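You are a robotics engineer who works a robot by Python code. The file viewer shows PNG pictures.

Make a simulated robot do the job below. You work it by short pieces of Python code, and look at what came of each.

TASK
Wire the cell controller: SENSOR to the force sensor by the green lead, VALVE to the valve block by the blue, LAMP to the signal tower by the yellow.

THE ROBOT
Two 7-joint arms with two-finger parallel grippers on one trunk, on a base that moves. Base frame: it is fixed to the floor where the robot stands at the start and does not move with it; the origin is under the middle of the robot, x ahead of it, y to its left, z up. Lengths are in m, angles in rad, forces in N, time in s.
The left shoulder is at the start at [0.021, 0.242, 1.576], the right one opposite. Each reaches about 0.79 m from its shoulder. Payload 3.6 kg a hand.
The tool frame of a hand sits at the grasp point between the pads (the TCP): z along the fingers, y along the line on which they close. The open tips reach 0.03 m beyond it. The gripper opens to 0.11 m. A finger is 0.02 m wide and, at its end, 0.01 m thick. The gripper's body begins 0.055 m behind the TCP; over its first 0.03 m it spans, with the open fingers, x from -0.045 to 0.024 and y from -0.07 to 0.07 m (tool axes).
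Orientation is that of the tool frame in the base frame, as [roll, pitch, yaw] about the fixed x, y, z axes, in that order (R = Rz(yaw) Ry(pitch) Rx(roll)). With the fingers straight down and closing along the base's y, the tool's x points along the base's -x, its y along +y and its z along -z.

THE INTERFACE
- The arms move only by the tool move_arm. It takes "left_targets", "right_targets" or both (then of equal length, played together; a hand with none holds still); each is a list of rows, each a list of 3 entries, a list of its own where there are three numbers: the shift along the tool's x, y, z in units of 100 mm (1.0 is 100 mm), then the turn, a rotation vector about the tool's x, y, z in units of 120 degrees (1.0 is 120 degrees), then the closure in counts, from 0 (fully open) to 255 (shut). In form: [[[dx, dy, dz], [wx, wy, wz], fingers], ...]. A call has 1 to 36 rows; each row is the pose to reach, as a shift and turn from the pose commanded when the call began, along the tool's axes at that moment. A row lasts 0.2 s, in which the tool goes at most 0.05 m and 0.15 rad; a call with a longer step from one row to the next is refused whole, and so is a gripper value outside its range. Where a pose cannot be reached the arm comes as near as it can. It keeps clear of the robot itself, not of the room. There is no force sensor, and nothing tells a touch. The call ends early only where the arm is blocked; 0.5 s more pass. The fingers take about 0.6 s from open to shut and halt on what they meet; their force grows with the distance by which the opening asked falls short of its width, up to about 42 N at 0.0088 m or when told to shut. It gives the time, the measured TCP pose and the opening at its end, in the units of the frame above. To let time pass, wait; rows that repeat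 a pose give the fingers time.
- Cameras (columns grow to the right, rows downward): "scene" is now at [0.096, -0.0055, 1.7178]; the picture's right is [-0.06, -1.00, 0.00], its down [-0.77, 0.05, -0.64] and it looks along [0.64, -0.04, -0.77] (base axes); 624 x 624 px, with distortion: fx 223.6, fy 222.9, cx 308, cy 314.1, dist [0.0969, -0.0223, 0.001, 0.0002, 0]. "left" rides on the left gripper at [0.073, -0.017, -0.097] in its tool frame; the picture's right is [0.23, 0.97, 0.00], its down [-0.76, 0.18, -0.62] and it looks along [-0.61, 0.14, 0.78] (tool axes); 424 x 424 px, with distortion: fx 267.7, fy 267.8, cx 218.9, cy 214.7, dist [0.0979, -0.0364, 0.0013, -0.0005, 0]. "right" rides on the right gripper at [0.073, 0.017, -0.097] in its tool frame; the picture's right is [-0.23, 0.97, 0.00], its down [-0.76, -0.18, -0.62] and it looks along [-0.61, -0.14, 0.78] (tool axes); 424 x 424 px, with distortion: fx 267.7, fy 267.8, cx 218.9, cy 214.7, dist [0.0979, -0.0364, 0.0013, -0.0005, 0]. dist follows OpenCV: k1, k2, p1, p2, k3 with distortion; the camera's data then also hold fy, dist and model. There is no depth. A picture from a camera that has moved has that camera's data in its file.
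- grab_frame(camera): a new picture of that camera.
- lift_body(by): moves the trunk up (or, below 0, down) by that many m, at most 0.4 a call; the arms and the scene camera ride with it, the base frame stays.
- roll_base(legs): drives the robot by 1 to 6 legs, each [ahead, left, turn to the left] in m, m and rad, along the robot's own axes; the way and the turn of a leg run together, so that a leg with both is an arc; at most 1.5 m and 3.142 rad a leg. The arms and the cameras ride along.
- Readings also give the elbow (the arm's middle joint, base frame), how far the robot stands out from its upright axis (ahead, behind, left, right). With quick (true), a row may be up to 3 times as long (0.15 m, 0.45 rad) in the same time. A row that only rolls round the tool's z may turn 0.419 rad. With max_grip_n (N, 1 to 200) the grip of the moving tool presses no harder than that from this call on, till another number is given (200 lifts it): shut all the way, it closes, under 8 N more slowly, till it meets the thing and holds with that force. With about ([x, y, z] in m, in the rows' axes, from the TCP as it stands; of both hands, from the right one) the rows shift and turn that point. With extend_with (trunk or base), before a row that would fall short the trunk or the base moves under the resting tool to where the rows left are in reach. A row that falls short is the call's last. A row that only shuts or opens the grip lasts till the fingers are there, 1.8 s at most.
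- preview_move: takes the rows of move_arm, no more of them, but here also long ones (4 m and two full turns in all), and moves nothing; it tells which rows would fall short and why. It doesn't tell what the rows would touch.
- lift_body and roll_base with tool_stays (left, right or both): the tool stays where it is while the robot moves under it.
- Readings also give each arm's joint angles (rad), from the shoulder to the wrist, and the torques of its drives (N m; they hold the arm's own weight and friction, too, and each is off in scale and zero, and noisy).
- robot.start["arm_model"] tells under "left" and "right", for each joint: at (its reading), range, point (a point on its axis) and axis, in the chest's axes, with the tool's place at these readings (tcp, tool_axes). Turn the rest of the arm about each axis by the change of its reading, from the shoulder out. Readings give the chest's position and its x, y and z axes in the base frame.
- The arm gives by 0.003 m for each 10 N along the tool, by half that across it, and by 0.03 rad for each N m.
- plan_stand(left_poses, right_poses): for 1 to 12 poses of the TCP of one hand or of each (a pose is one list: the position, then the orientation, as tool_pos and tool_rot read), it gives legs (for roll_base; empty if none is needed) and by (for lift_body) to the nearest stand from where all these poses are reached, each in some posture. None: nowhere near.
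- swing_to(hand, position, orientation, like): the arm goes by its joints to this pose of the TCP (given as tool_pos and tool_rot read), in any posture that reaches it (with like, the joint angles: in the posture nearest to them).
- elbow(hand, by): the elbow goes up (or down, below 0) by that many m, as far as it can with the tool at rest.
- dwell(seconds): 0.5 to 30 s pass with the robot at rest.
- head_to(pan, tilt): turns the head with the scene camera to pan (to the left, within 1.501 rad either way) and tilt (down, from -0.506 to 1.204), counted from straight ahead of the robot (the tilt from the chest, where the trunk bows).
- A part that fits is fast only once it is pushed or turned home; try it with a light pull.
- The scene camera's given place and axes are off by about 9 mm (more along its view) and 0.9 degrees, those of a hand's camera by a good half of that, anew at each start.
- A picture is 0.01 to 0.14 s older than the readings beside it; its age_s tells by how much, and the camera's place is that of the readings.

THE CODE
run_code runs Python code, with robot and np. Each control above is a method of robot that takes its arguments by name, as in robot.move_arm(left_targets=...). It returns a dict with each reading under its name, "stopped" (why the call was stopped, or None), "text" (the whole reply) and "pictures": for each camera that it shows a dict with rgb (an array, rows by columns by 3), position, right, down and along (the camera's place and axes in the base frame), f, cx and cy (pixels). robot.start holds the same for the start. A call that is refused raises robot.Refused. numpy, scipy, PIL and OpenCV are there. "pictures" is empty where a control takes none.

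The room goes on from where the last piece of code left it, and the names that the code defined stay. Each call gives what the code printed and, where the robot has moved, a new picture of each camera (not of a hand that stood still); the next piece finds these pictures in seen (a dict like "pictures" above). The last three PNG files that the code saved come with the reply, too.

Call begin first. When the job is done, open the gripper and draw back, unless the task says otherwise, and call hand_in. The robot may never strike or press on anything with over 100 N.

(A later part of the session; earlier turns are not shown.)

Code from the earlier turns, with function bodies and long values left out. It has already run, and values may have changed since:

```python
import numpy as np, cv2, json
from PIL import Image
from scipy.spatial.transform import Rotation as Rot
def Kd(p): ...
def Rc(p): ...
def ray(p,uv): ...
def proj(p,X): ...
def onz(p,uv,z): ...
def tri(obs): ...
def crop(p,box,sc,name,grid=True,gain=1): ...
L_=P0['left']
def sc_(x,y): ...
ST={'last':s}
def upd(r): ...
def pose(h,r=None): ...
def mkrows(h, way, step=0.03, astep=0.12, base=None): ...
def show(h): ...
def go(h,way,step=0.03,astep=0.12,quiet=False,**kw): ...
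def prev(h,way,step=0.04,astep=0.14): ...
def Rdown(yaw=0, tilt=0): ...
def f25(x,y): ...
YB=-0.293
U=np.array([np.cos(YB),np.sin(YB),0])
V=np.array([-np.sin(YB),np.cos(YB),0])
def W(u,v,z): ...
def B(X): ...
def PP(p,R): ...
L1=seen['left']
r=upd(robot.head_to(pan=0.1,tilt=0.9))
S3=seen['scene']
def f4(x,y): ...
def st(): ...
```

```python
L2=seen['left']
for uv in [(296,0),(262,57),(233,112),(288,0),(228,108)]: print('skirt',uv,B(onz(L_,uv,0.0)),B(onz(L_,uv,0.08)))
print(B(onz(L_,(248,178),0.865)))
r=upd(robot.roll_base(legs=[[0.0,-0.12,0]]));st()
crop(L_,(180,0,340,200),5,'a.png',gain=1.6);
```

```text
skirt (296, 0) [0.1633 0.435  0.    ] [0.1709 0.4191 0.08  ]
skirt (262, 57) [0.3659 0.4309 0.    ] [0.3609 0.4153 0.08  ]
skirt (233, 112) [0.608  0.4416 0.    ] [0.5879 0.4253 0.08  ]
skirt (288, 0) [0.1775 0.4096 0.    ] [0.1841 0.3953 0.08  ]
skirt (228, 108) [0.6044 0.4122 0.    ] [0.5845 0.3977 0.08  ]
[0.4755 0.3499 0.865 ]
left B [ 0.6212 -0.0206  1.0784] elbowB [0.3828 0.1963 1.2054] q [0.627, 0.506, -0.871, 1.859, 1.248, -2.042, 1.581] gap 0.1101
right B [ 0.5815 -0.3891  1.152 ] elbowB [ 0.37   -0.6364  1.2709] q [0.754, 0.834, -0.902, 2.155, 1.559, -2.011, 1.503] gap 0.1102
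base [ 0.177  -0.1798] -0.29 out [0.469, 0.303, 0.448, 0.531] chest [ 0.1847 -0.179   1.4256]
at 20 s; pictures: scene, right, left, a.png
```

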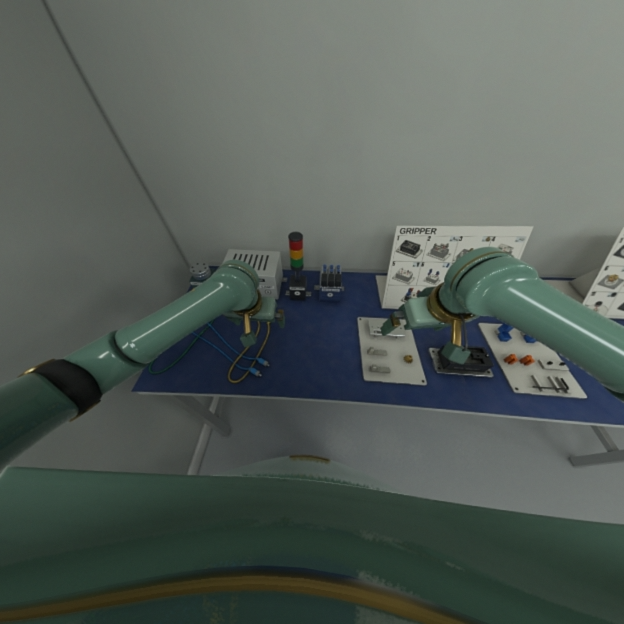

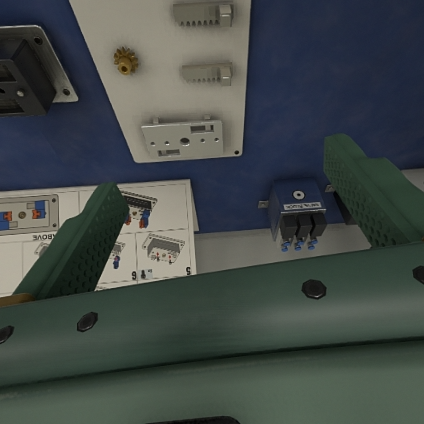

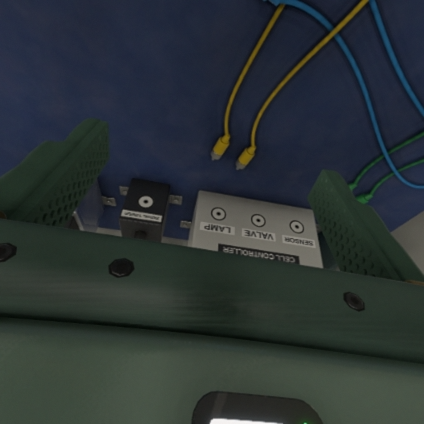

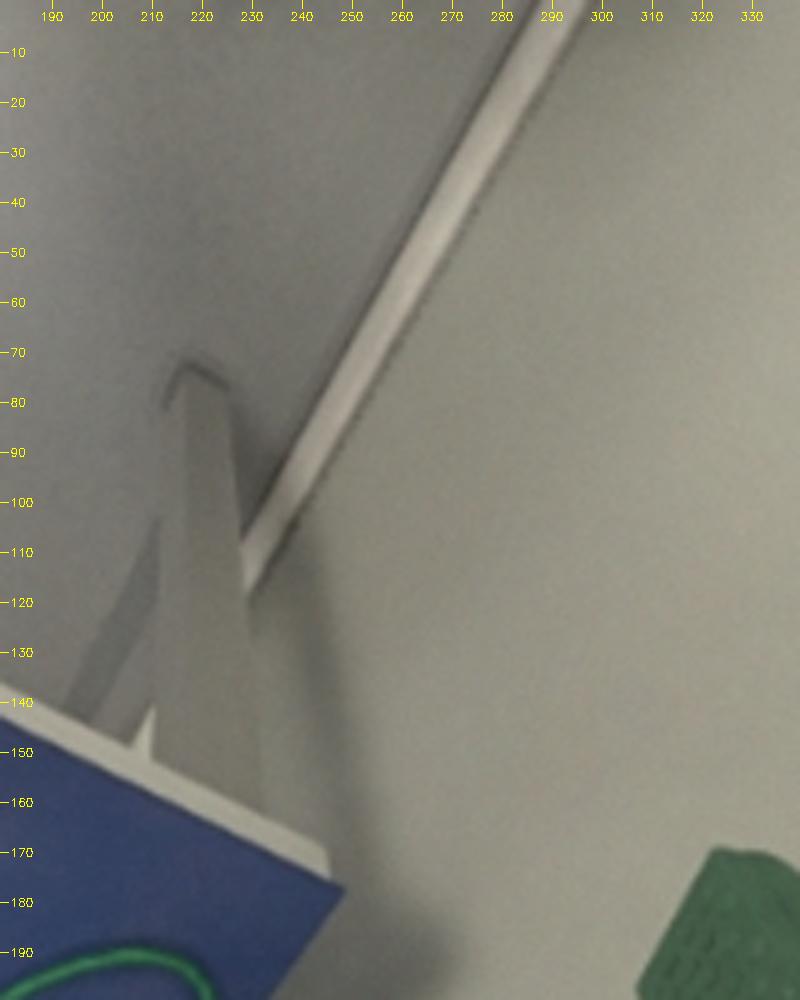

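```python
L3=seen['left']
prev('right',[(W(0.50,-0.42,1.10),Rdown(YB+1.2,0.0))])
go('right',[(W(0.50,-0.42,1.10),Rdown(YB+1.2,0.0))]);st()
```

```text
every row is in reach
right [ 0.3573 -0.5481  1.1003] [-3.141  0.002 -2.231] gap 0.1102 q [0.641, 0.946, -0.962, 2.197, 1.74, -2.072, 0.552] elb [0.1312, -0.7275, 1.2739]
left B [ 0.6205 -0.0223  1.0791] elbowB [0.3796 0.1942 1.2022] q [0.625, 0.504, -0.871, 1.857, 1.243, -2.037, 1.578] gap 0.1101
right B [ 0.5004 -0.4215  1.1003] elbowB [ 0.3357 -0.6586  1.2739] q [0.641, 0.946, -0.962, 2.197, 1.74, -2.072, 0.552] gap 0.1102
base [ 0.1769 -0.1797] -0.29 out [0.469, 0.303, 0.447, 0.554] chest [ 0.1831 -0.1785  1.4269]
at 22 s; pictures: scene, right
```

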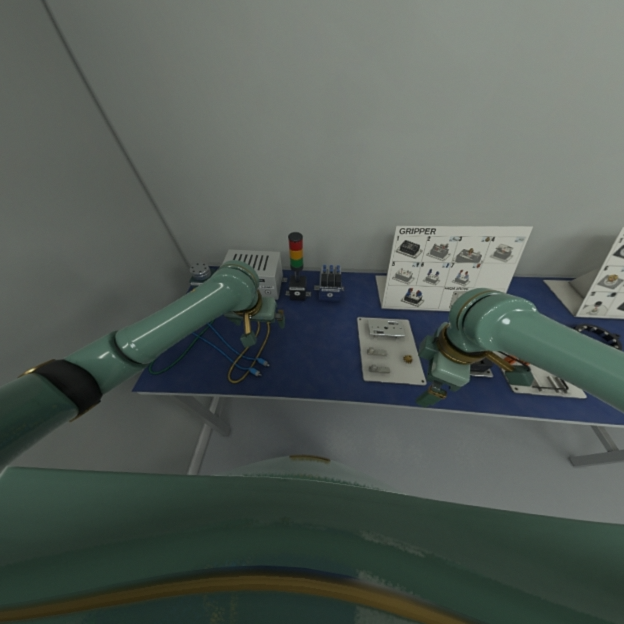

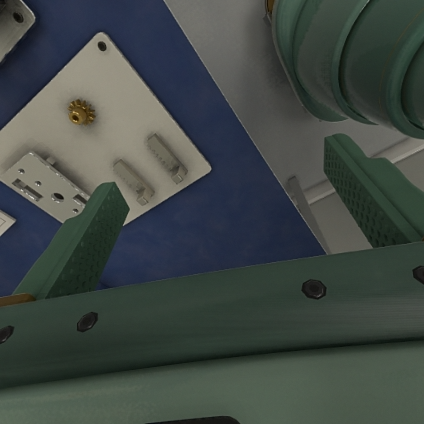

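```python
def onv(p,uv,v):
    o,d=ray(p,uv);return o+d*(v-o@V)/(d@V)
def onu(p,uv,u):
    o,d=ray(p,uv);return o+d*(u-o@U)/(d@U)
p=seen['right']
for uv in [(268,20),(278,45),(300,88),(320,118),(350,120),(380,125),(415,137)]: print(uv,B(onv(p,uv,-0.18)))
print(B(onz(p,(240,122),0.865)))
r=upd(robot.lift_body(by=-0.13,tool_stays='both'));st()
p=robot.grab_frame(camera='right')['pictures']['right']
crop(p,(224,0,424,200),5,'a.png',gain=1.3);
```

```text
(268, 20) [ 0.2682 -0.18   -1.0396]
(278, 45) [ 0.337  -0.18   -0.2633]
(300, 88) [ 0.3808 -0.18    0.3559]
(320, 118) [ 0.3896 -0.18    0.5854]
(350, 120) [ 0.3521 -0.18    0.66  ]
(380, 125) [ 0.3267 -0.18    0.7267]
(415, 137) [ 0.3107 -0.18    0.8006]
[ 0.5021 -0.3696  0.865 ]
left B [ 0.6219 -0.0219  1.0783] elbowB [0.4495 0.2195 1.1458] q [0.998, 0.592, -0.92, 2.079, 1.85, -2.45, 2.058] gap 0.1101
right B [ 0.5009 -0.4215  1.1007] elbowB [ 0.3874 -0.6801  1.2196] q [1.124, 1.045, -1.005, 2.382, 2.318, -2.302, 0.895] gap 0.1102
base [ 0.1769 -0.1797] -0.29 out [0.469, 0.303, 0.47, 0.57] chest [ 0.2032 -0.1788  1.294 ]
at 25 s; pictures: scene, a.png
```

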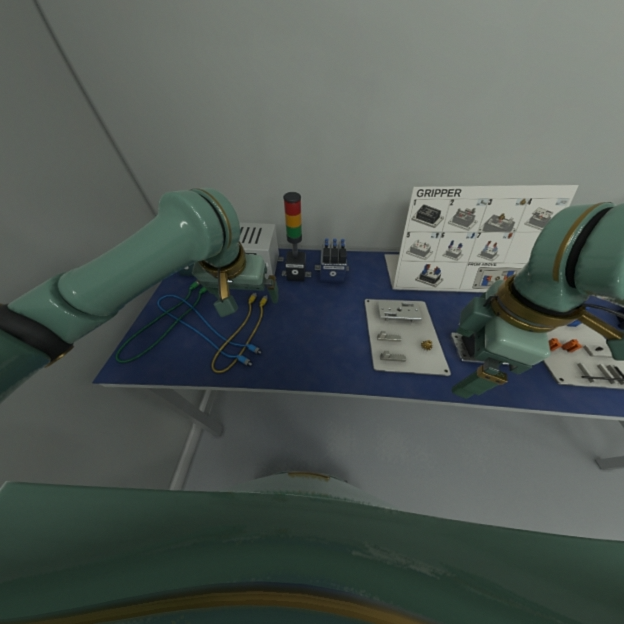

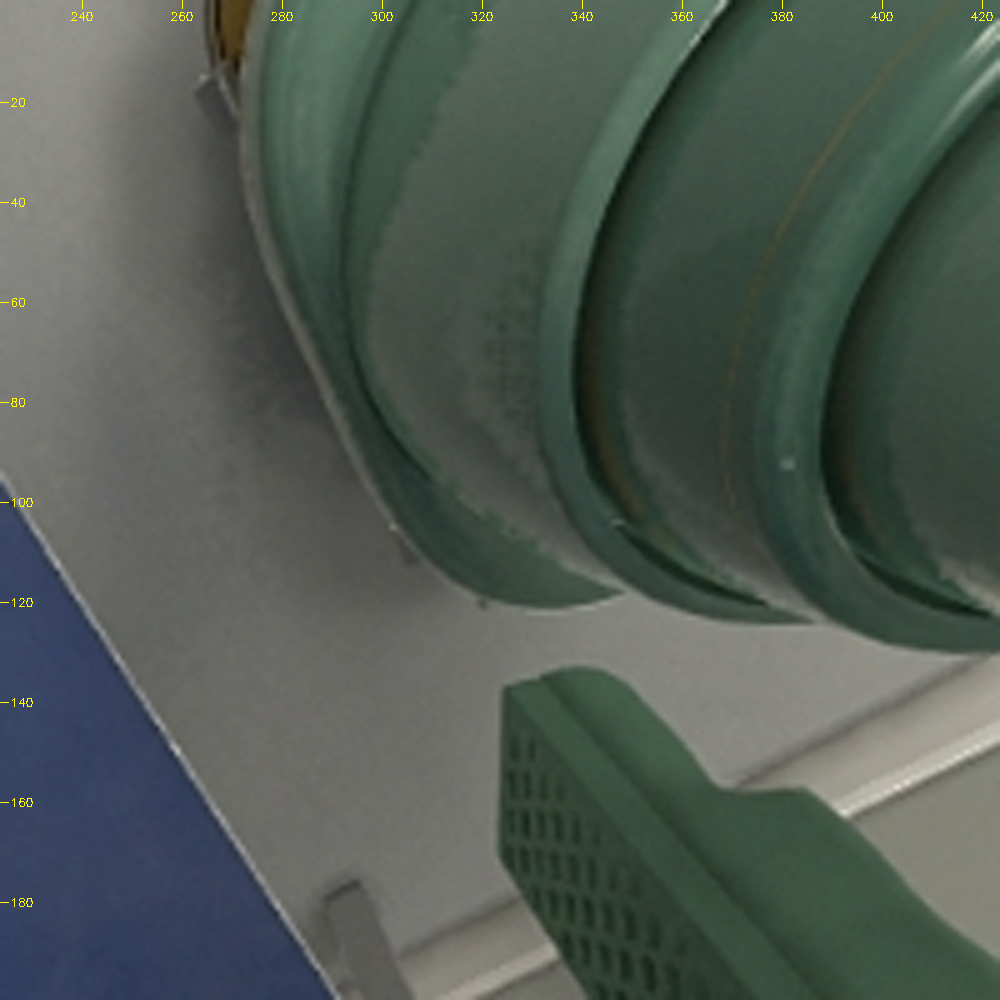

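```python
r=upd(robot.roll_base(legs=[[0.09,0,0]]));st()
p=robot.grab_frame(camera='right')['pictures']['right']
prev('left',[(W(0.72,0.16,1.02),Rdown(YB,0.4))])
go('left',[(W(0.72,0.16,1.02),Rdown(YB,0.4))]);st()
```

```text
left B [ 0.7076 -0.0216  1.0798] elbowB [0.5368 0.2188 1.1455] q [0.997, 0.59, -0.92, 2.079, 1.85, -2.449, 2.056] gap 0.1101
right B [ 0.5868 -0.4207  1.1001] elbowB [ 0.4746 -0.6782  1.2206] q [1.122, 1.045, -1.005, 2.382, 2.316, -2.302, 0.895] gap 0.1102
base [ 0.2643 -0.1782] -0.29 out [0.468, 0.317, 0.47, 0.569] chest [ 0.2876 -0.1778  1.2956]
every row is in reach
left [ 0.7358 -0.0568  1.021 ] [3.139 0.402 2.848] gap 0.1101 q [0.445, 0.909, -0.379, 2.04, 1.424, -1.908, 1.204] elb [0.4779, 0.1709, 1.1183]
left B [0.7208 0.1581 1.021 ] elbowB [0.4082 0.3016 1.1183] q [0.445, 0.909, -0.379, 2.04, 1.424, -1.908, 1.204] gap 0.1101
right B [ 0.5876 -0.4212  1.0996] elbowB [ 0.4746 -0.6782  1.2206] q [1.124, 1.045, -1.005, 2.382, 2.318, -2.302, 0.895] gap 0.1102
base [ 0.2642 -0.1782] -0.29 out [0.477, 0.316, 0.56, 0.57] chest [ 0.2902 -0.1796  1.2948]
at 28 s; pictures: scene, right, left
```

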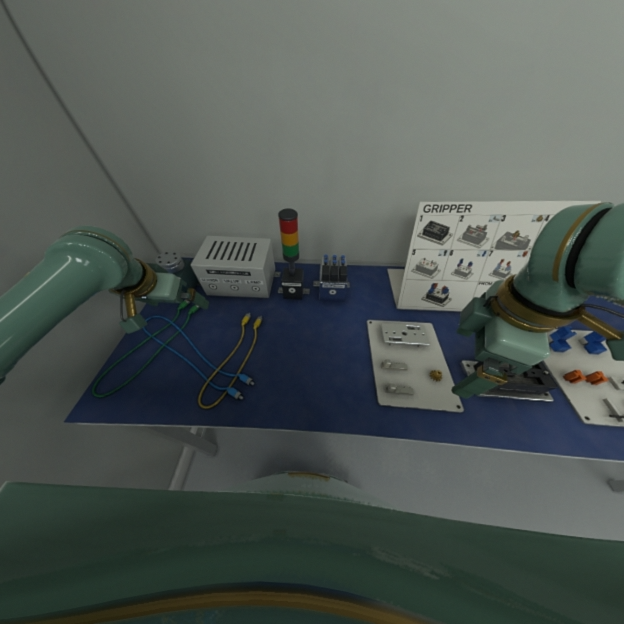

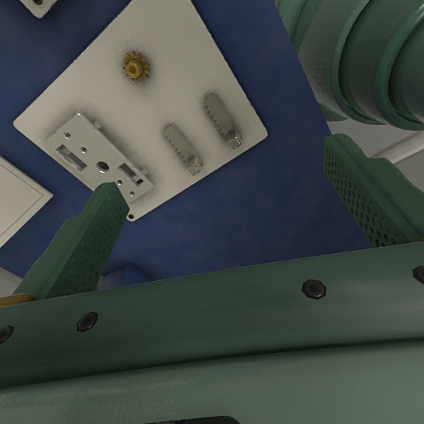

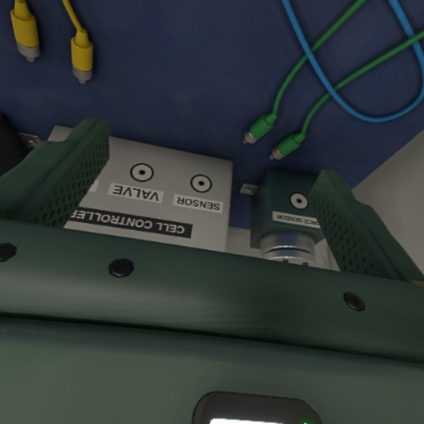

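```python
def elbmax(p,R):
    r=ST['last'];c=np.array(r['chest position']);ax=np.array(r['chest axes'])
    sh=c+0.0194*ax[0]+0.2418*ax[1]
    w=np.array(p)-R.apply([0,0,0.19]);d=w-sh;D=np.linalg.norm(d);n=d/D
    a=(0.313**2-0.289**2+D*D)/(2*D);rad=np.sqrt(max(0,0.313**2-a*a))
    return round(float((sh+a*n)@V+rad*np.sqrt(1-(n@V)**2)),3),round(float(D),3),round(float(w@V),3)
VW={'left':[],'right':[]}
def snap(h,keep=True):
    r=robot.grab_frame(camera=h);p=dict(r['pictures'][h])
    rr=r if h+'_tool_pos' in r else ST['last']
    p['tp'],p['tR']=pose(h,rr);p['gap']=rr[h+'_finger_gap'];p['h']=h
    if keep: VW[h].append(p)
    return p
p=snap('left');print(p['tp'],p['tR'].inv().apply(p['position']-p['tp']),p['tR'].inv().as_matrix()@Rc(p))
print(elbmax(*pose('left')))
views=[(W(0.78,0.20,0.99),Rdown(YB,0.45)),(W(0.80,0.20,0.96),Rdown(YB-0.35,0.4)),(W(0.79,0.10,0.96),Rdown(YB+0.3,0.45)),(W(0.80,0.08,0.95),Rdown(YB,0.55)),(W(0.76,0.02,0.99),Rdown(YB-0.3,0.3))]
for v in views: print(elbmax(*v))
r=upd(robot.elbow(hand='left',by=-0.05));st()
```

```text
[ 0.7358 -0.0568  1.021 ] [ 0.0722 -0.0154 -0.0981] [[ 0.2259 -0.7642 -0.6042]
 [ 0.9742  0.1775  0.1396]
 [ 0.0005 -0.6201  0.7846]]
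(0.346, 0.364, 0.158)
(0.335, 0.432, 0.2)
(0.32, 0.479, 0.225)
(0.278, 0.433, 0.076)
(0.281, 0.432, 0.08)
(0.265, 0.416, 0.037)
left B [0.7206 0.1579 1.0208] elbowB [0.4071 0.2516 1.062 ] q [0.353, 0.668, -0.14, 2.04, 1.41, -2.173, 1.15] gap 0.1101
right B [ 0.5877 -0.4211  1.0997] elbowB [ 0.4746 -0.6782  1.2206] q [1.124, 1.045, -1.005, 2.382, 2.318, -2.302, 0.895] gap 0.1102
base [ 0.2642 -0.1782] -0.29 out [0.477, 0.316, 0.507, 0.57] chest [ 0.2902 -0.1795  1.2948]
at 29 s; pictures: scene
```

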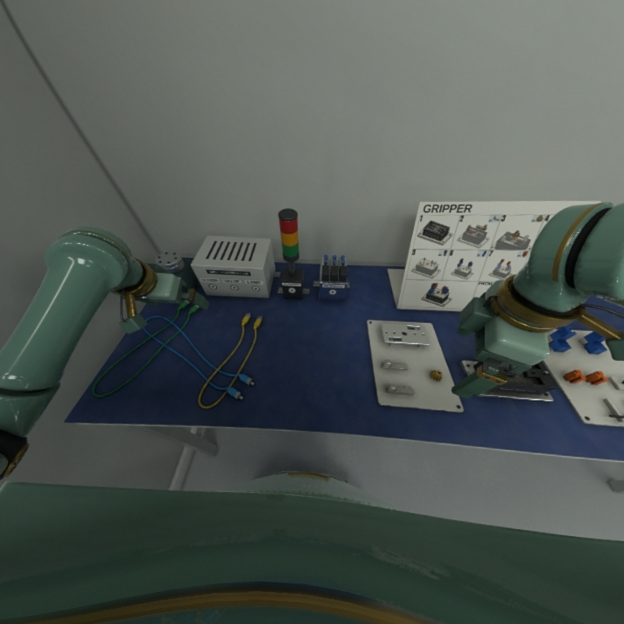

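```python
for v in views:
    go('left',[v],quiet=True);snap('left');print(B(ST['last']['left_elbow']),ST['last']['stands out'],ST['last']['left_joint angles'])
    if B(ST['last']['left_elbow'])[1]>0.31: break
def mosaic(ps,name,sc=1,cols=3,gain=1.4):
    ims=[np.clip(p['rgb']*gain,0,255).astype(np.uint8) for p in ps]
    while len(ims)%cols: ims.append(ims[0]*0)
    m=np.vstack([np.hstack(ims[i:i+cols]) for i in range(0,len(ims),cols)])
    Image.fromarray(cv2.resize(m,None,fx=sc,fy=sc,interpolation=cv2.INTER_CUBIC)).save(name)
mosaic(VW['left'],'a.png',1.2)
crop(VW['left'][2],(110,0,360,250),4.5,'b.png',gain=1.6);
```

```text
[0.425  0.2363 1.0591] [0.535, 0.316, 0.486, 0.569] [0.419, 0.604, -0.101, 1.738, 1.189, -1.892, 0.782]
[0.4499 0.2323 1.071 ] [0.579, 0.316, 0.482, 0.569] [0.52, 0.599, -0.162, 1.503, 1.293, -1.784, 0.314]
[0.4505 0.1579 1.0321] [0.565, 0.316, 0.403, 0.569] [0.468, 0.332, -0.276, 1.737, 0.853, -2.019, 1.251]
[0.441  0.1792 1.0358] [0.561, 0.316, 0.43, 0.569] [0.452, 0.417, -0.363, 1.731, 0.85, -1.71, 0.922]
[0.4775 0.1573 1.0467] [0.533, 0.316, 0.408, 0.569] [0.574, 0.353, -0.419, 1.81, 1.321, -2.271, 1.042]
at 35 s; pictures: scene, left, a.png, b.png
```

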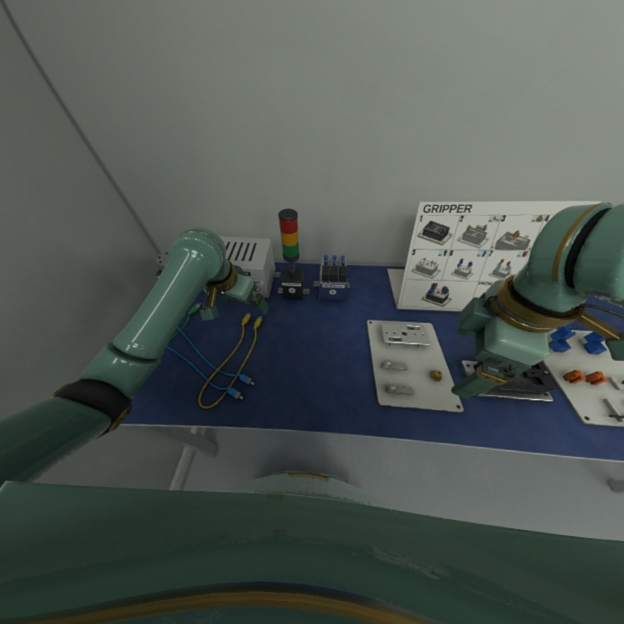

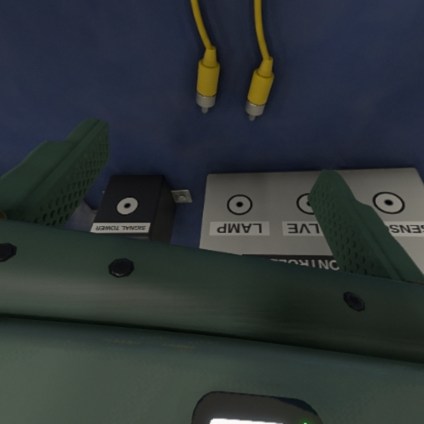

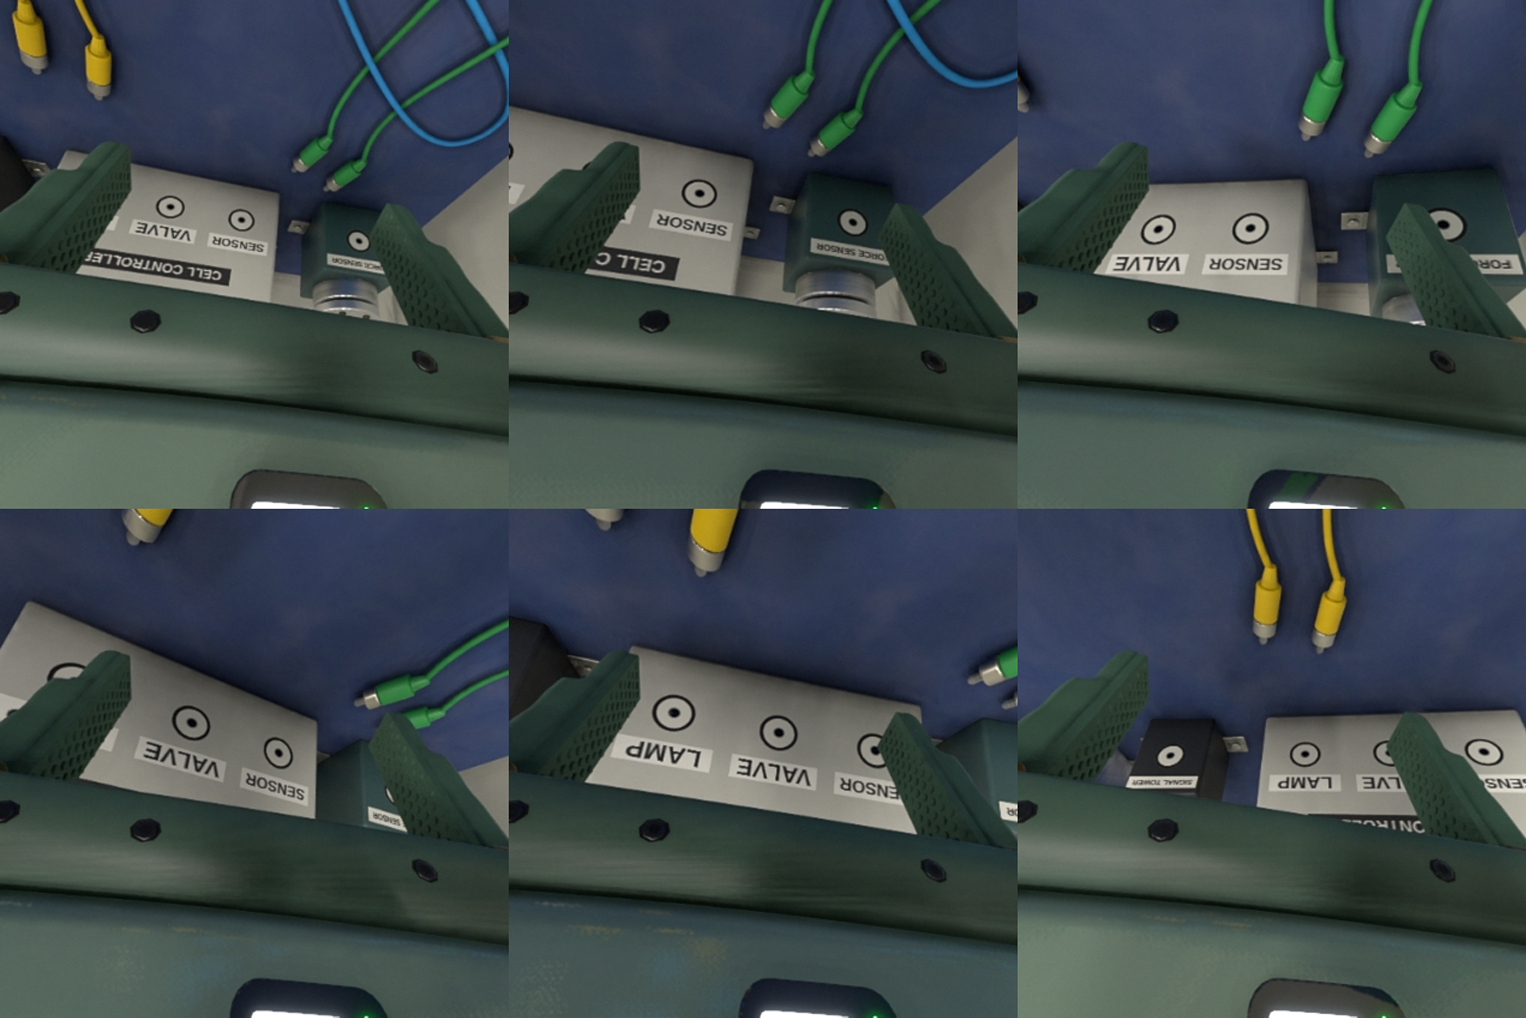

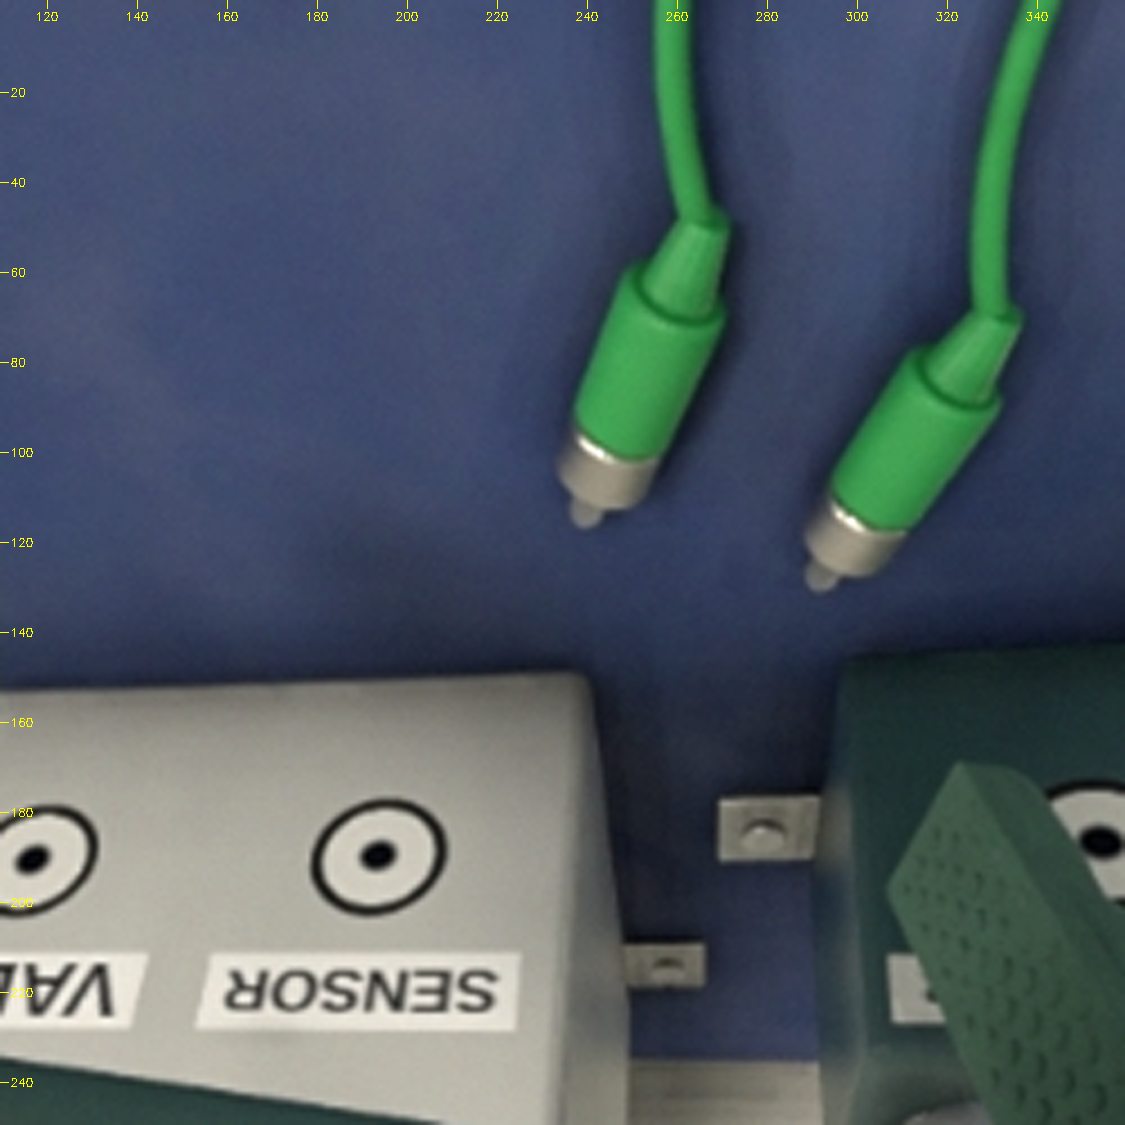

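```python
from scipy.optimize import least_squares
from scipy import ndimage as ndi
SOCK={'fs':W(0.882,0.278,0.905),'SENSOR':W(0.884,0.157,0.905),'VALVE':W(0.885,0.09,0.905),'LAMP':W(0.885,0.0215,0.905),'tower':W(0.886,-0.095,0.905),'vb':W(0.884,-0.223,0.905)}
def findhole(p,X,rad=14):
    uv=proj(p,X)[0]
    if not(8<uv[0]<416 and 8<uv[1]<416): return None
    D=np.linalg.norm(X-p['position']);rp=0.003*p['f']/D
    g=p['rgb'].astype(float).mean(2)
    dog=ndi.gaussian_filter(g,rp*1.8)-ndi.gaussian_filter(g,rp*0.6)
    x0,y0=int(round(uv[0])),int(round(uv[1]))
    ys,xs=np.mgrid[0:424,0:424]
    m=(xs-uv[0])**2+(ys-uv[1])**2<rad**2
    i=np.argmax(np.where(m,dog,-1e9));y,x=divmod(i,424)
    c=np.array([x,y],float)
    for _ in range(4):
        d=np.hypot(xs-c[0],ys-c[1]);ring=(d>rp*1.5)&(d<rp*2.0);inn=d<rp*1.6
        hi=np.median(g[ring]);lo=g[inn].min()
        w=np.clip((hi-g)/(hi-lo+1e-6)-0.25,0,0.5)*inn
        c=np.array([(w*xs).sum(),(w*ys).sum()])/w.sum()
    q=(np.percentile(g[ring],5)-lo)/(hi+1e-6)
    if q<0.45 or hi<80: return None
    return c
def obsall(ps,rad=14):
    O=[]
    for i,p in enumerate(ps):
        for n,X in SOCK.items():
            c=findhole(p,X,rad)
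            if c is not None: O.append((i,n,c));
    return O
O=obsall(VW['left'])
for i,n,c in O: print(i,n,c,c-proj(VW['left'][i],SOCK[n])[0])
for p in VW['left']: print(p['tR'].inv().apply(p['position']-p['tp']),Rot.from_matrix(p['tR'].inv().as_matrix()@Rc(p)).as_rotvec(),p['age_s'])
```

```text
0 fs [298.7575 200.4602] [ 5.8716 -7.3768]
0 SENSOR [200.8536 182.8182] [ 4.0305 -7.6562]
0 VALVE [141.6194 171.9499] [ 2.5072 -7.8499]
1 fs [286.3482 184.8215] [ 7.1844 -8.6767]
1 SENSOR [158.6027 160.7103] [ 5.0349 -9.2989]
2 SENSOR [193.6119 189.6848] [  3.0923 -11.4255]
2 VALVE [116.8184 190.5818] [  0.1005 -10.9095]
3 SENSOR [231.8097 202.9758] [ 6.0365 -9.36  ]
3 VALVE [159.4575 177.9589] [  5.0859 -10.4679]
4 VALVE [224.6782 186.1332] [  3.6484 -12.0732]
4 LAMP [137.4341 169.5277] [  3.1404 -11.6637]
5 SENSOR [388.1325 202.0551] [  9.9347 -12.7554]
5 LAMP [239.1229 203.949 ] [  5.4218 -10.5363]
5 tower [126.8575 205.1242] [ 3.2414 -9.3112]
[ 0.0722 -0.0154 -0.0981] [-0.5634 -0.4484  1.2892] 0.036
[ 0.0721 -0.0165 -0.0968] [-0.5712 -0.4511  1.2869] 0.018
[ 0.073  -0.0161 -0.0975] [-0.5647 -0.4501  1.2896] 0.034
[ 0.0724 -0.0181 -0.0971] [-0.5696 -0.4492  1.2867] 0.034
[ 0.0746 -0.0176 -0.0963] [-0.566  -0.4507  1.2884] 0.033
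[ 0.0749 -0.0156 -0.0983] [-0.5662 -0.451   1.2863] 0.033
at 35 s; pictures: none, as the robot has not moved
```

```python
CAMT={'left':np.array([0.073,-0.017,-0.097]),'right':np.array([0.073,0.017,-0.097])}
CAMR={}
CAMR['left']=Rot.from_matrix(np.array([p['tR'].inv().as_matrix()@Rc(p) for p in VW['left']])).mean()
def corr(p,x,src='cam'):
    q=dict(p);h=p['h']
    if src=='cam': Rm=Rot.from_matrix(Rc(p));t=np.array(p['position'])
    else: Rm=p['tR']*CAMR[h];t=p['tp']+p['tR'].apply(CAMT[h])
    t=t+Rm.apply(x[:3]);M=(Rm*Rot.from_rotvec(x[3:6])).as_matrix()
    q['position']=t;q['right'],q['down'],q['along']=M.T
    return q
def ba(ps,O,src):
    names=sorted({n for _,n,_ in O})
    def res(x):
        r=[]
        cs=[corr(p,x[:6],src) for p in ps]
        for i,n,c in O:
            k=names.index(n);r+=list((proj(cs[i],x[6+3*k:9+3*k])[0]-c)/0.5)
        return np.r_[r,x[:3]/0.005,x[3:6]/0.01]
    x0=np.r_[np.zeros(6),np.concatenate([SOCK[n] for n in names])]
    o=least_squares(res,x0,x_scale=0.001)
    print(src,'rms px',np.sqrt(np.mean(o.fun[:-6]**2))*.5,o.x[:6])
    for k,n in enumerate(names): print(n,B(o.x[6+3*k:9+3*k]))
    return o
o1=ba(VW['left'],O,'cam');o2=ba(VW['left'],O,'tcp')
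print(o1.fun[:-6].reshape(-1,2).T*.5)
```

```text
cam rms px 0.36219480662142944 [ 0.003   0.0063  0.0027  0.0006 -0.0147  0.0115]
LAMP [0.8773 0.0257 0.9049]
SENSOR [0.8805 0.1608 0.903 ]
VALVE [0.88   0.0924 0.9033]
fs [0.8992 0.2917 0.89  ]
tower [-34.1018  20.7626  27.1986]
tcp rms px 0.3425406703508592 [-0.0039  0.011  -0.0033 -0.0002  0.001   0.0025]
LAMP [0.875  0.0226 0.9139]
SENSOR [0.8779 0.1571 0.9099]
VALVE [0.8785 0.0893 0.9109]
fs [0.8808 0.2812 0.9062]
tower [-0.1677  0.504   1.6925]
[[-0.028   0.6526  0.2646  0.0226 -0.8678  0.4385 -0.1081  0.3387 -0.7033  0.6741  0.2783 -0.3707 -0.476   0.    ]
 [ 0.1786  0.1289 -0.0995 -0.1409 -0.3287 -0.1523  0.123   0.3227 -0.2587  0.1472  0.3334  0.1678 -0.3964  0.0001]]
at 35 s; pictures: none, as the robot has not moved
```

```python
def Rg(yaw=0,tilt=0,roll=0):  # bench yaw offset, tilt, roll about the approach (u') axis
    return Rot.from_euler('z',YB+yaw)*Rot.from_euler('x',roll)*Rot.from_euler('y',-tilt)*Rot.from_euler('xyz',[np.pi,0,np.pi])
views=[(W(0.76,-0.04,0.97),Rg(0,0.5)),(W(0.77,-0.12,0.96),Rg(-0.2,0.5)),(W(0.74,-0.03,0.96),Rg(0.45,0.55)),(W(0.76,0.04,0.96),Rg(0.55,0.45,0.2)),
(W(0.72,0.08,0.96),Rg(0,0.65,0.0)),(W(0.78,0.10,0.95),Rg(0,0.25,-0.2)),(W(0.80,0.13,0.98),Rg(-0.5,0.3,0.1)),(W(0.79,0.16,0.95),Rg(0.2,0.6,0.2)),(W(0.81,0.22,0.95),Rg(0,0.45,0)),(W(0.79,0.23,0.96),Rg(-0.55,0.35,0)),(W(0.82,0.25,0.94),Rg(0.1,0.5,0)),(W(0.76,0.18,0.96),Rg(-0.3,0.5,-0.15))]
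for v in views:
    print(elbmax(*v),end=' ')
    go('left',[v],quiet=True);snap('left');print(B(ST['last']['left_elbow']),ST['last']['stands out'][2],ST['last']['left_joint angles'])
    if B(ST['last']['left_elbow'])[1]>0.30 or ST['last']['stopped']: break
mosaic(VW['left'][6:],'a.png',0.9,4)
```

```text
(0.222, 0.406, -0.04) [0.4535 0.1138 1.0234] 0.362 [0.476, 0.222, -0.546, 1.862, 0.836, -2.058, 1.279]
(0.165, 0.439, -0.102) [0.4793 0.0818 1.0312] 0.325 [0.565, 0.119, -0.682, 1.703, 0.787, -1.916, 1.14]
(0.198, 0.406, -0.073) [0.4251 0.0677 1.0039] 0.312 [0.367, 0.063, -0.506, 1.864, 0.52, -2.189, 1.637]
(0.211, 0.441, -0.032) [0.4565 0.0591 1.0183] 0.3 [0.468, 0.019, -0.319, 1.703, 0.595, -2.423, 1.595]
(0.317, 0.348, 0.08) [0.3682 0.2262 1.0325] 0.479 [0.195, 0.583, -0.375, 2.1, 0.768, -1.658, 1.079]
(0.293, 0.46, 0.137) [0.4624 0.2122 1.065 ] 0.463 [0.559, 0.527, -0.356, 1.595, 1.379, -1.927, 1.0]
(0.296, 0.46, 0.141) [0.4741 0.2331 1.0859] 0.485 [0.639, 0.606, -0.429, 1.613, 1.332, -1.93, 0.492]
(0.297, 0.429, 0.108) [0.4259 0.2106 1.0457] 0.465 [0.414, 0.531, -0.377, 1.749, 0.686, -1.756, 1.075]
(0.317, 0.48, 0.22) [0.4374 0.2487 1.0823] 0.499 [0.51, 0.661, -0.265, 1.504, 1.136, -1.613, 0.648]
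(0.324, 0.496, 0.264) [0.448  0.2715 1.1075] 0.522 [0.574, 0.756, -0.291, 1.41, 1.494, -1.731, 0.08]
(0.317, 0.494, 0.241) [0.4421 0.2468 1.0823] 0.5 [0.511, 0.667, -0.251, 1.414, 1.042, -1.48, 0.644]
(0.341, 0.442, 0.231) [0.3953 0.2738 1.0827] 0.527 [0.33, 0.768, -0.187, 1.7, 1.438, -1.543, 0.414]
at 52 s; pictures: scene, left, a.png
```

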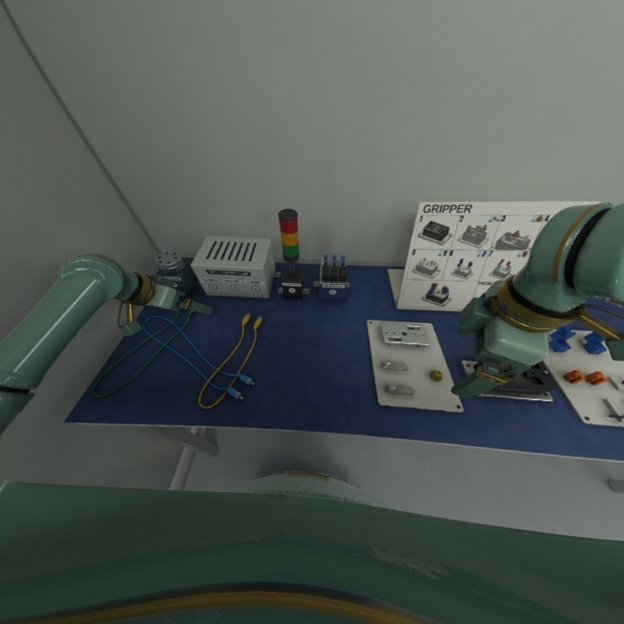

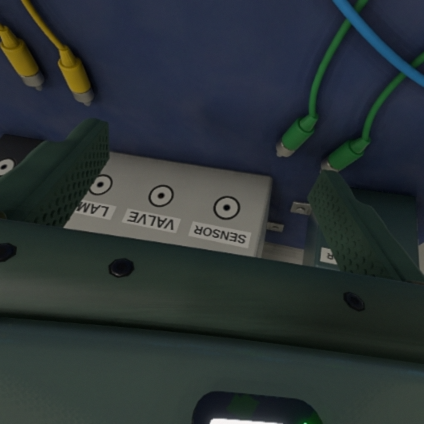

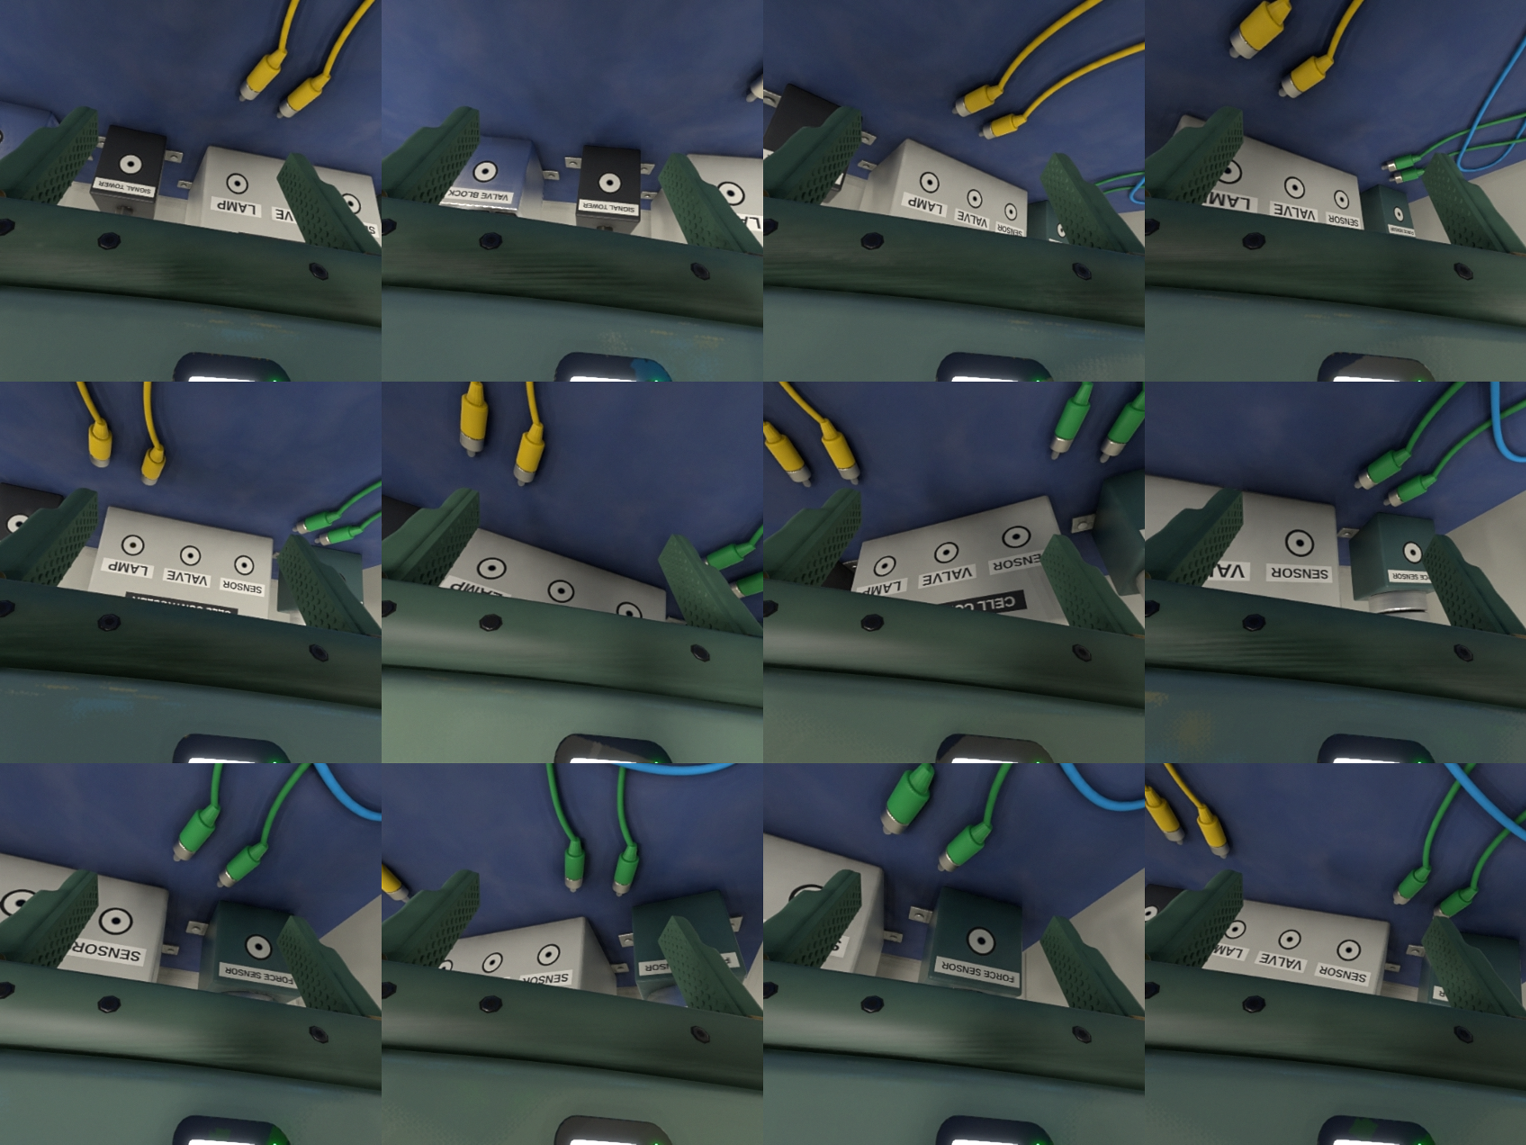

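```python
for k,n in enumerate(['LAMP','SENSOR','VALVE']): SOCK[n]=o1.x[6+3*k:9+3*k]
SOCK['fs']=W(0.881,0.281,0.903);SOCK['tower']=W(0.879,-0.092,0.905);SOCK['vb']=W(0.878,-0.22,0.905)
CAMR['left']=Rot.from_matrix(np.array([p['tR'].inv().as_matrix()@Rc(p) for p in VW['left']])).mean()
D=np.array([np.r_[p['tR'].inv().apply(p['position']-p['tp']),(CAMR['left'].inv()*Rot.from_matrix(p['tR'].inv().as_matrix()@Rc(p))).as_rotvec()] for p in VW['left']]);print(D.mean(0),D.std(0))
O=obsall([corr(p,o1.x[:6]) for p in VW['left']],9)
print(len(O),[(i,n) for i,n,c in O])
def ba(ps,O,src):
    names=sorted({n for _,n,_ in O})
    def res(x):
        r=[]
        cs=[corr(p,x[:6],src) for p in ps]
        for i,n,c in O:
            k=names.index(n);r+=list((proj(cs[i],x[6+3*k:9+3*k])[0]-c)/0.5)
        return np.r_[r,x[:3]/0.005,x[3:6]/0.01,(x[6:]-x0[6:])/0.02]
    x0=np.r_[np.zeros(6),np.concatenate([SOCK[n] for n in names])]
    o=least_squares(res,x0,x_scale=0.001)
    o.r=o.fun[:2*len(O)].reshape(-1,2)*.5
    sd=np.sqrt(np.diag(np.linalg.inv(o.jac.T@o.jac)))
    print(src,'rms px',np.sqrt(np.mean(o.r**2)),o.x[:6],sd[:6])
    o.S={n:o.x[6+3*k:9+3*k] for k,n in enumerate(names)}
    for k,n in enumerate(names): print(n,B(o.S[n]),sd[6+3*k:9+3*k])
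    return o
o1=ba(VW['left'],O,'cam');o2=ba(VW['left'],O,'tcp')
print(o1.r.T.round(1))
```

```text
[ 0.0733 -0.0166 -0.0974  0.      0.      0.    ] [0.0011 0.0009 0.0009 0.0019 0.0011 0.0011]
42 [(0, 'fs'), (0, 'SENSOR'), (0, 'VALVE'), (1, 'fs'), (1, 'SENSOR'), (2, 'SENSOR'), (2, 'VALVE'), (3, 'SENSOR'), (3, 'VALVE'), (4, 'VALVE'), (4, 'LAMP'), (5, 'SENSOR'), (5, 'LAMP'), (5, 'tower'), (6, 'LAMP'), (6, 'tower'), (7, 'LAMP'), (7, 'tower'), (7, 'vb'), (8, 'SENSOR'), (8, 'VALVE'), (8, 'LAMP'), (9, 'SENSOR'), (9, 'VALVE'), (10, 'SENSOR'), (10, 'VALVE'), (10, 'LAMP'), (11, 'VALVE'), (11, 'LAMP'), (12, 'SENSOR'), (12, 'VALVE'), (12, 'LAMP'), (13, 'fs'), (13, 'SENSOR'), (14, 'fs'), (14, 'SENSOR'), (15, 'SENSOR'), (15, 'VALVE'), (16, 'fs'), (17, 'SENSOR'), (17, 'VALVE'), (17, 'LAMP')]
cam rms px 0.650425195677758 [0.0012 0.0114 0.0008 0.0007 0.0007 0.0052] [0.0007 0.0009 0.0005 0.0021 0.002  0.0013]
LAMP [0.8834 0.0272 0.9079] [0.0004 0.0005 0.0008]
SENSOR [0.8813 0.1634 0.9081] [0.0004 0.0005 0.0007]
VALVE [0.8824 0.0951 0.9079] [0.0004 0.0005 0.0008]
fs [0.8821 0.2874 0.9065] [0.0013 0.0005 0.0009]
tower [ 0.8865 -0.0896  0.9069] [0.0011 0.0007 0.001 ]
vb [ 0.8818 -0.2173  0.9101] [0.0134 0.0124 0.0083]
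tcp rms px 0.6106682473343696 [-0.0008  0.004   0.0012 -0.0139  0.0074  0.0035] [0.0007 0.0009 0.0005 0.0021 0.002  0.0013]
LAMP [0.883  0.0264 0.9045] [0.0004 0.0005 0.0008]
SENSOR [0.8795 0.1621 0.9047] [0.0004 0.0005 0.0007]
VALVE [0.8812 0.0941 0.9045] [0.0004 0.0005 0.0008]
fs [0.8765 0.2831 0.9052] [0.0013 0.0005 0.0009]
tower [ 0.8856 -0.091   0.9042] [0.0011 0.0007 0.001 ]
vb [ 0.8805 -0.2179  0.9081] [0.0136 0.0122 0.0081]
[[ 0.3 -0.1 -0.3  0.6 -0.6  1.3  1.  -0.3 -0.9  0.9  1.  -1.3 -1.3 -0.2 -0.7 -0.1  0.6  0.3 -0.   0.5  0.2  0.2  0.4  0.1  1.   0.6  0.7 -0.3  0.  -0.2 -0.5
  -0.4 -0.3  0.4  0.7 -0.6  0.2 -0.1 -1.2 -0.5 -0.7 -0.4]
 [ 0.4  0.2 -0.1 -0.1 -0.5 -0.6 -0.4  1.   0.5  1.1  1.   0.8  0.8  0.9 -0.9 -0.8  0.2 -0.  -0.  -0.4 -1.  -1.3  0.5 -0.2 -0.1 -0.5 -0.6 -0.7 -0.6 -0.7 -0.4
  -0.2 -0.4 -0.4  0.1 -0.2 -0.1  0.1 -0.   1.1  1.2  1.5]]
at 52 s; pictures: none, as the robot has not moved
```

```python
def toolavg(p):
    h=p['h'];R1=Rot.from_matrix(Rc(p))*CAMR[h].inv();t1=np.array(p['position'])-R1.apply(CAMT[h])
    R=Rot.concatenate([R1,p['tR']]).mean()
    return (t1+p['tp'])/2,R
HE={'left':np.zeros(6),'right':np.zeros(6)}
def cam(p,x=None,d=np.zeros(6),T=None):
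    h=p['h'];x=HE[h] if x is None else x
    if 'ta' not in p: p['ta']=toolavg(p)
    t,R=T or p['ta'];t=t+d[:3];R=Rot.from_rotvec(d[3:])*R
    q=dict(p);q['position']=t+R.apply(CAMT[h]+x[:3]);M=(R*CAMR[h]*Rot.from_rotvec(x[3:6])).as_matrix()
    q['right'],q['down'],q['along']=M.T;q['T']=(t,R)
    return q
def ba2(ps,O,extra=None):
    names=sorted({n for _,n,_ in O});nv=len(ps);ns=len(names)
    hi={'left':0,'right':6}
    def res(x):
        r=[];dv=x[12+3*ns:].reshape(nv,6)
        cs=[cam(p,x[hi[p['h']]:hi[p['h']]+6],dv[i]) for i,p in enumerate(ps)]
        for i,n,c in O:
            k=names.index(n);r+=list((proj(cs[i],x[12+3*k:15+3*k])[0]-c)/0.2)
        pr=np.array([.004]*3+[.007]*3)
        e=extra(x) if extra else []
        return np.r_[r,x[:6]/pr,x[6:12]/pr,(x[12:12+3*ns]-x0[12:12+3*ns])/0.02,(dv/np.array([.0005]*3+[.0011]*3)).ravel(),e]
    x0=np.r_[HE['left'],HE['right'],np.concatenate([SOCK[n] for n in names]),np.zeros(6*nv)]
    o=least_squares(res,x0,x_scale=0.001,max_nfev=15)
    o.r=o.fun[:2*len(O)].reshape(-1,2)*.2
    sd=np.sqrt(np.diag(np.linalg.inv(o.jac.T@o.jac)))
    print('rms px',np.sqrt(np.mean(o.r**2)),'chi2',2*o.cost,'n',2*len(O));print('L',o.x[:6],sd[:6]);print('R',o.x[6:12],sd[6:12])
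    o.S={n:o.x[12+3*k:15+3*k] for k,n in enumerate(names)};o.dv=o.x[12+3*ns:].reshape(nv,6)
    for k,n in enumerate(names): print(n,B(o.S[n]),sd[12+3*k:15+3*k])
    return o
o=ba2(VW['left'],O);HE['left']=o.x[:6];SOCK.update(o.S)
for p,d in zip(VW['left'],o.dv): p['d']=d
def camtool(h):
    p=dict(VW[h][0]);return cam(p,T=(np.zeros(3),Rot.identity()))
ct=camtool('left')
im=VW['left'][16]['rgb']
c=crop(im,(40,90,400,260),3.5,None,gain=1.8)
for sy in(1,-1):
    for sx in(1,-1):
        for z in (0.03,0.0):
            uv=proj(ct,[sx*0.01,sy*0.055,z])[0];cv2.circle(c,(int((uv[0]-40+.5)*3.5),int((uv[1]-90+.5)*3.5)),3,(255,0,0),-1)
Image.fromarray(c).save('a.png')
```

```text
rms px 0.04641010370009058 chi2 33.43039434628445 n 84
L [-0.0056  0.0022 -0.0042 -0.0079  0.0028  0.0029] [0.0008 0.0009 0.001  0.0023 0.0023 0.0014]
R [ 0.  0. -0. -0.  0. -0.] [0.004 0.004 0.004 0.007 0.007 0.007]
LAMP [0.8827 0.027  0.9063] [0.0006 0.0007 0.0011]
SENSOR [0.8807 0.163  0.9061] [0.0005 0.0007 0.0011]
VALVE [0.8818 0.0949 0.9061] [0.0005 0.0007 0.0011]
fs [0.8793 0.2856 0.9055] [0.0011 0.0008 0.0013]
tower [ 0.885  -0.0901  0.9061] [0.001  0.0008 0.0012]
vb [ 0.8812 -0.2175  0.9092] [0.0135 0.0123 0.0082]
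at 52 s; pictures: a.png
```

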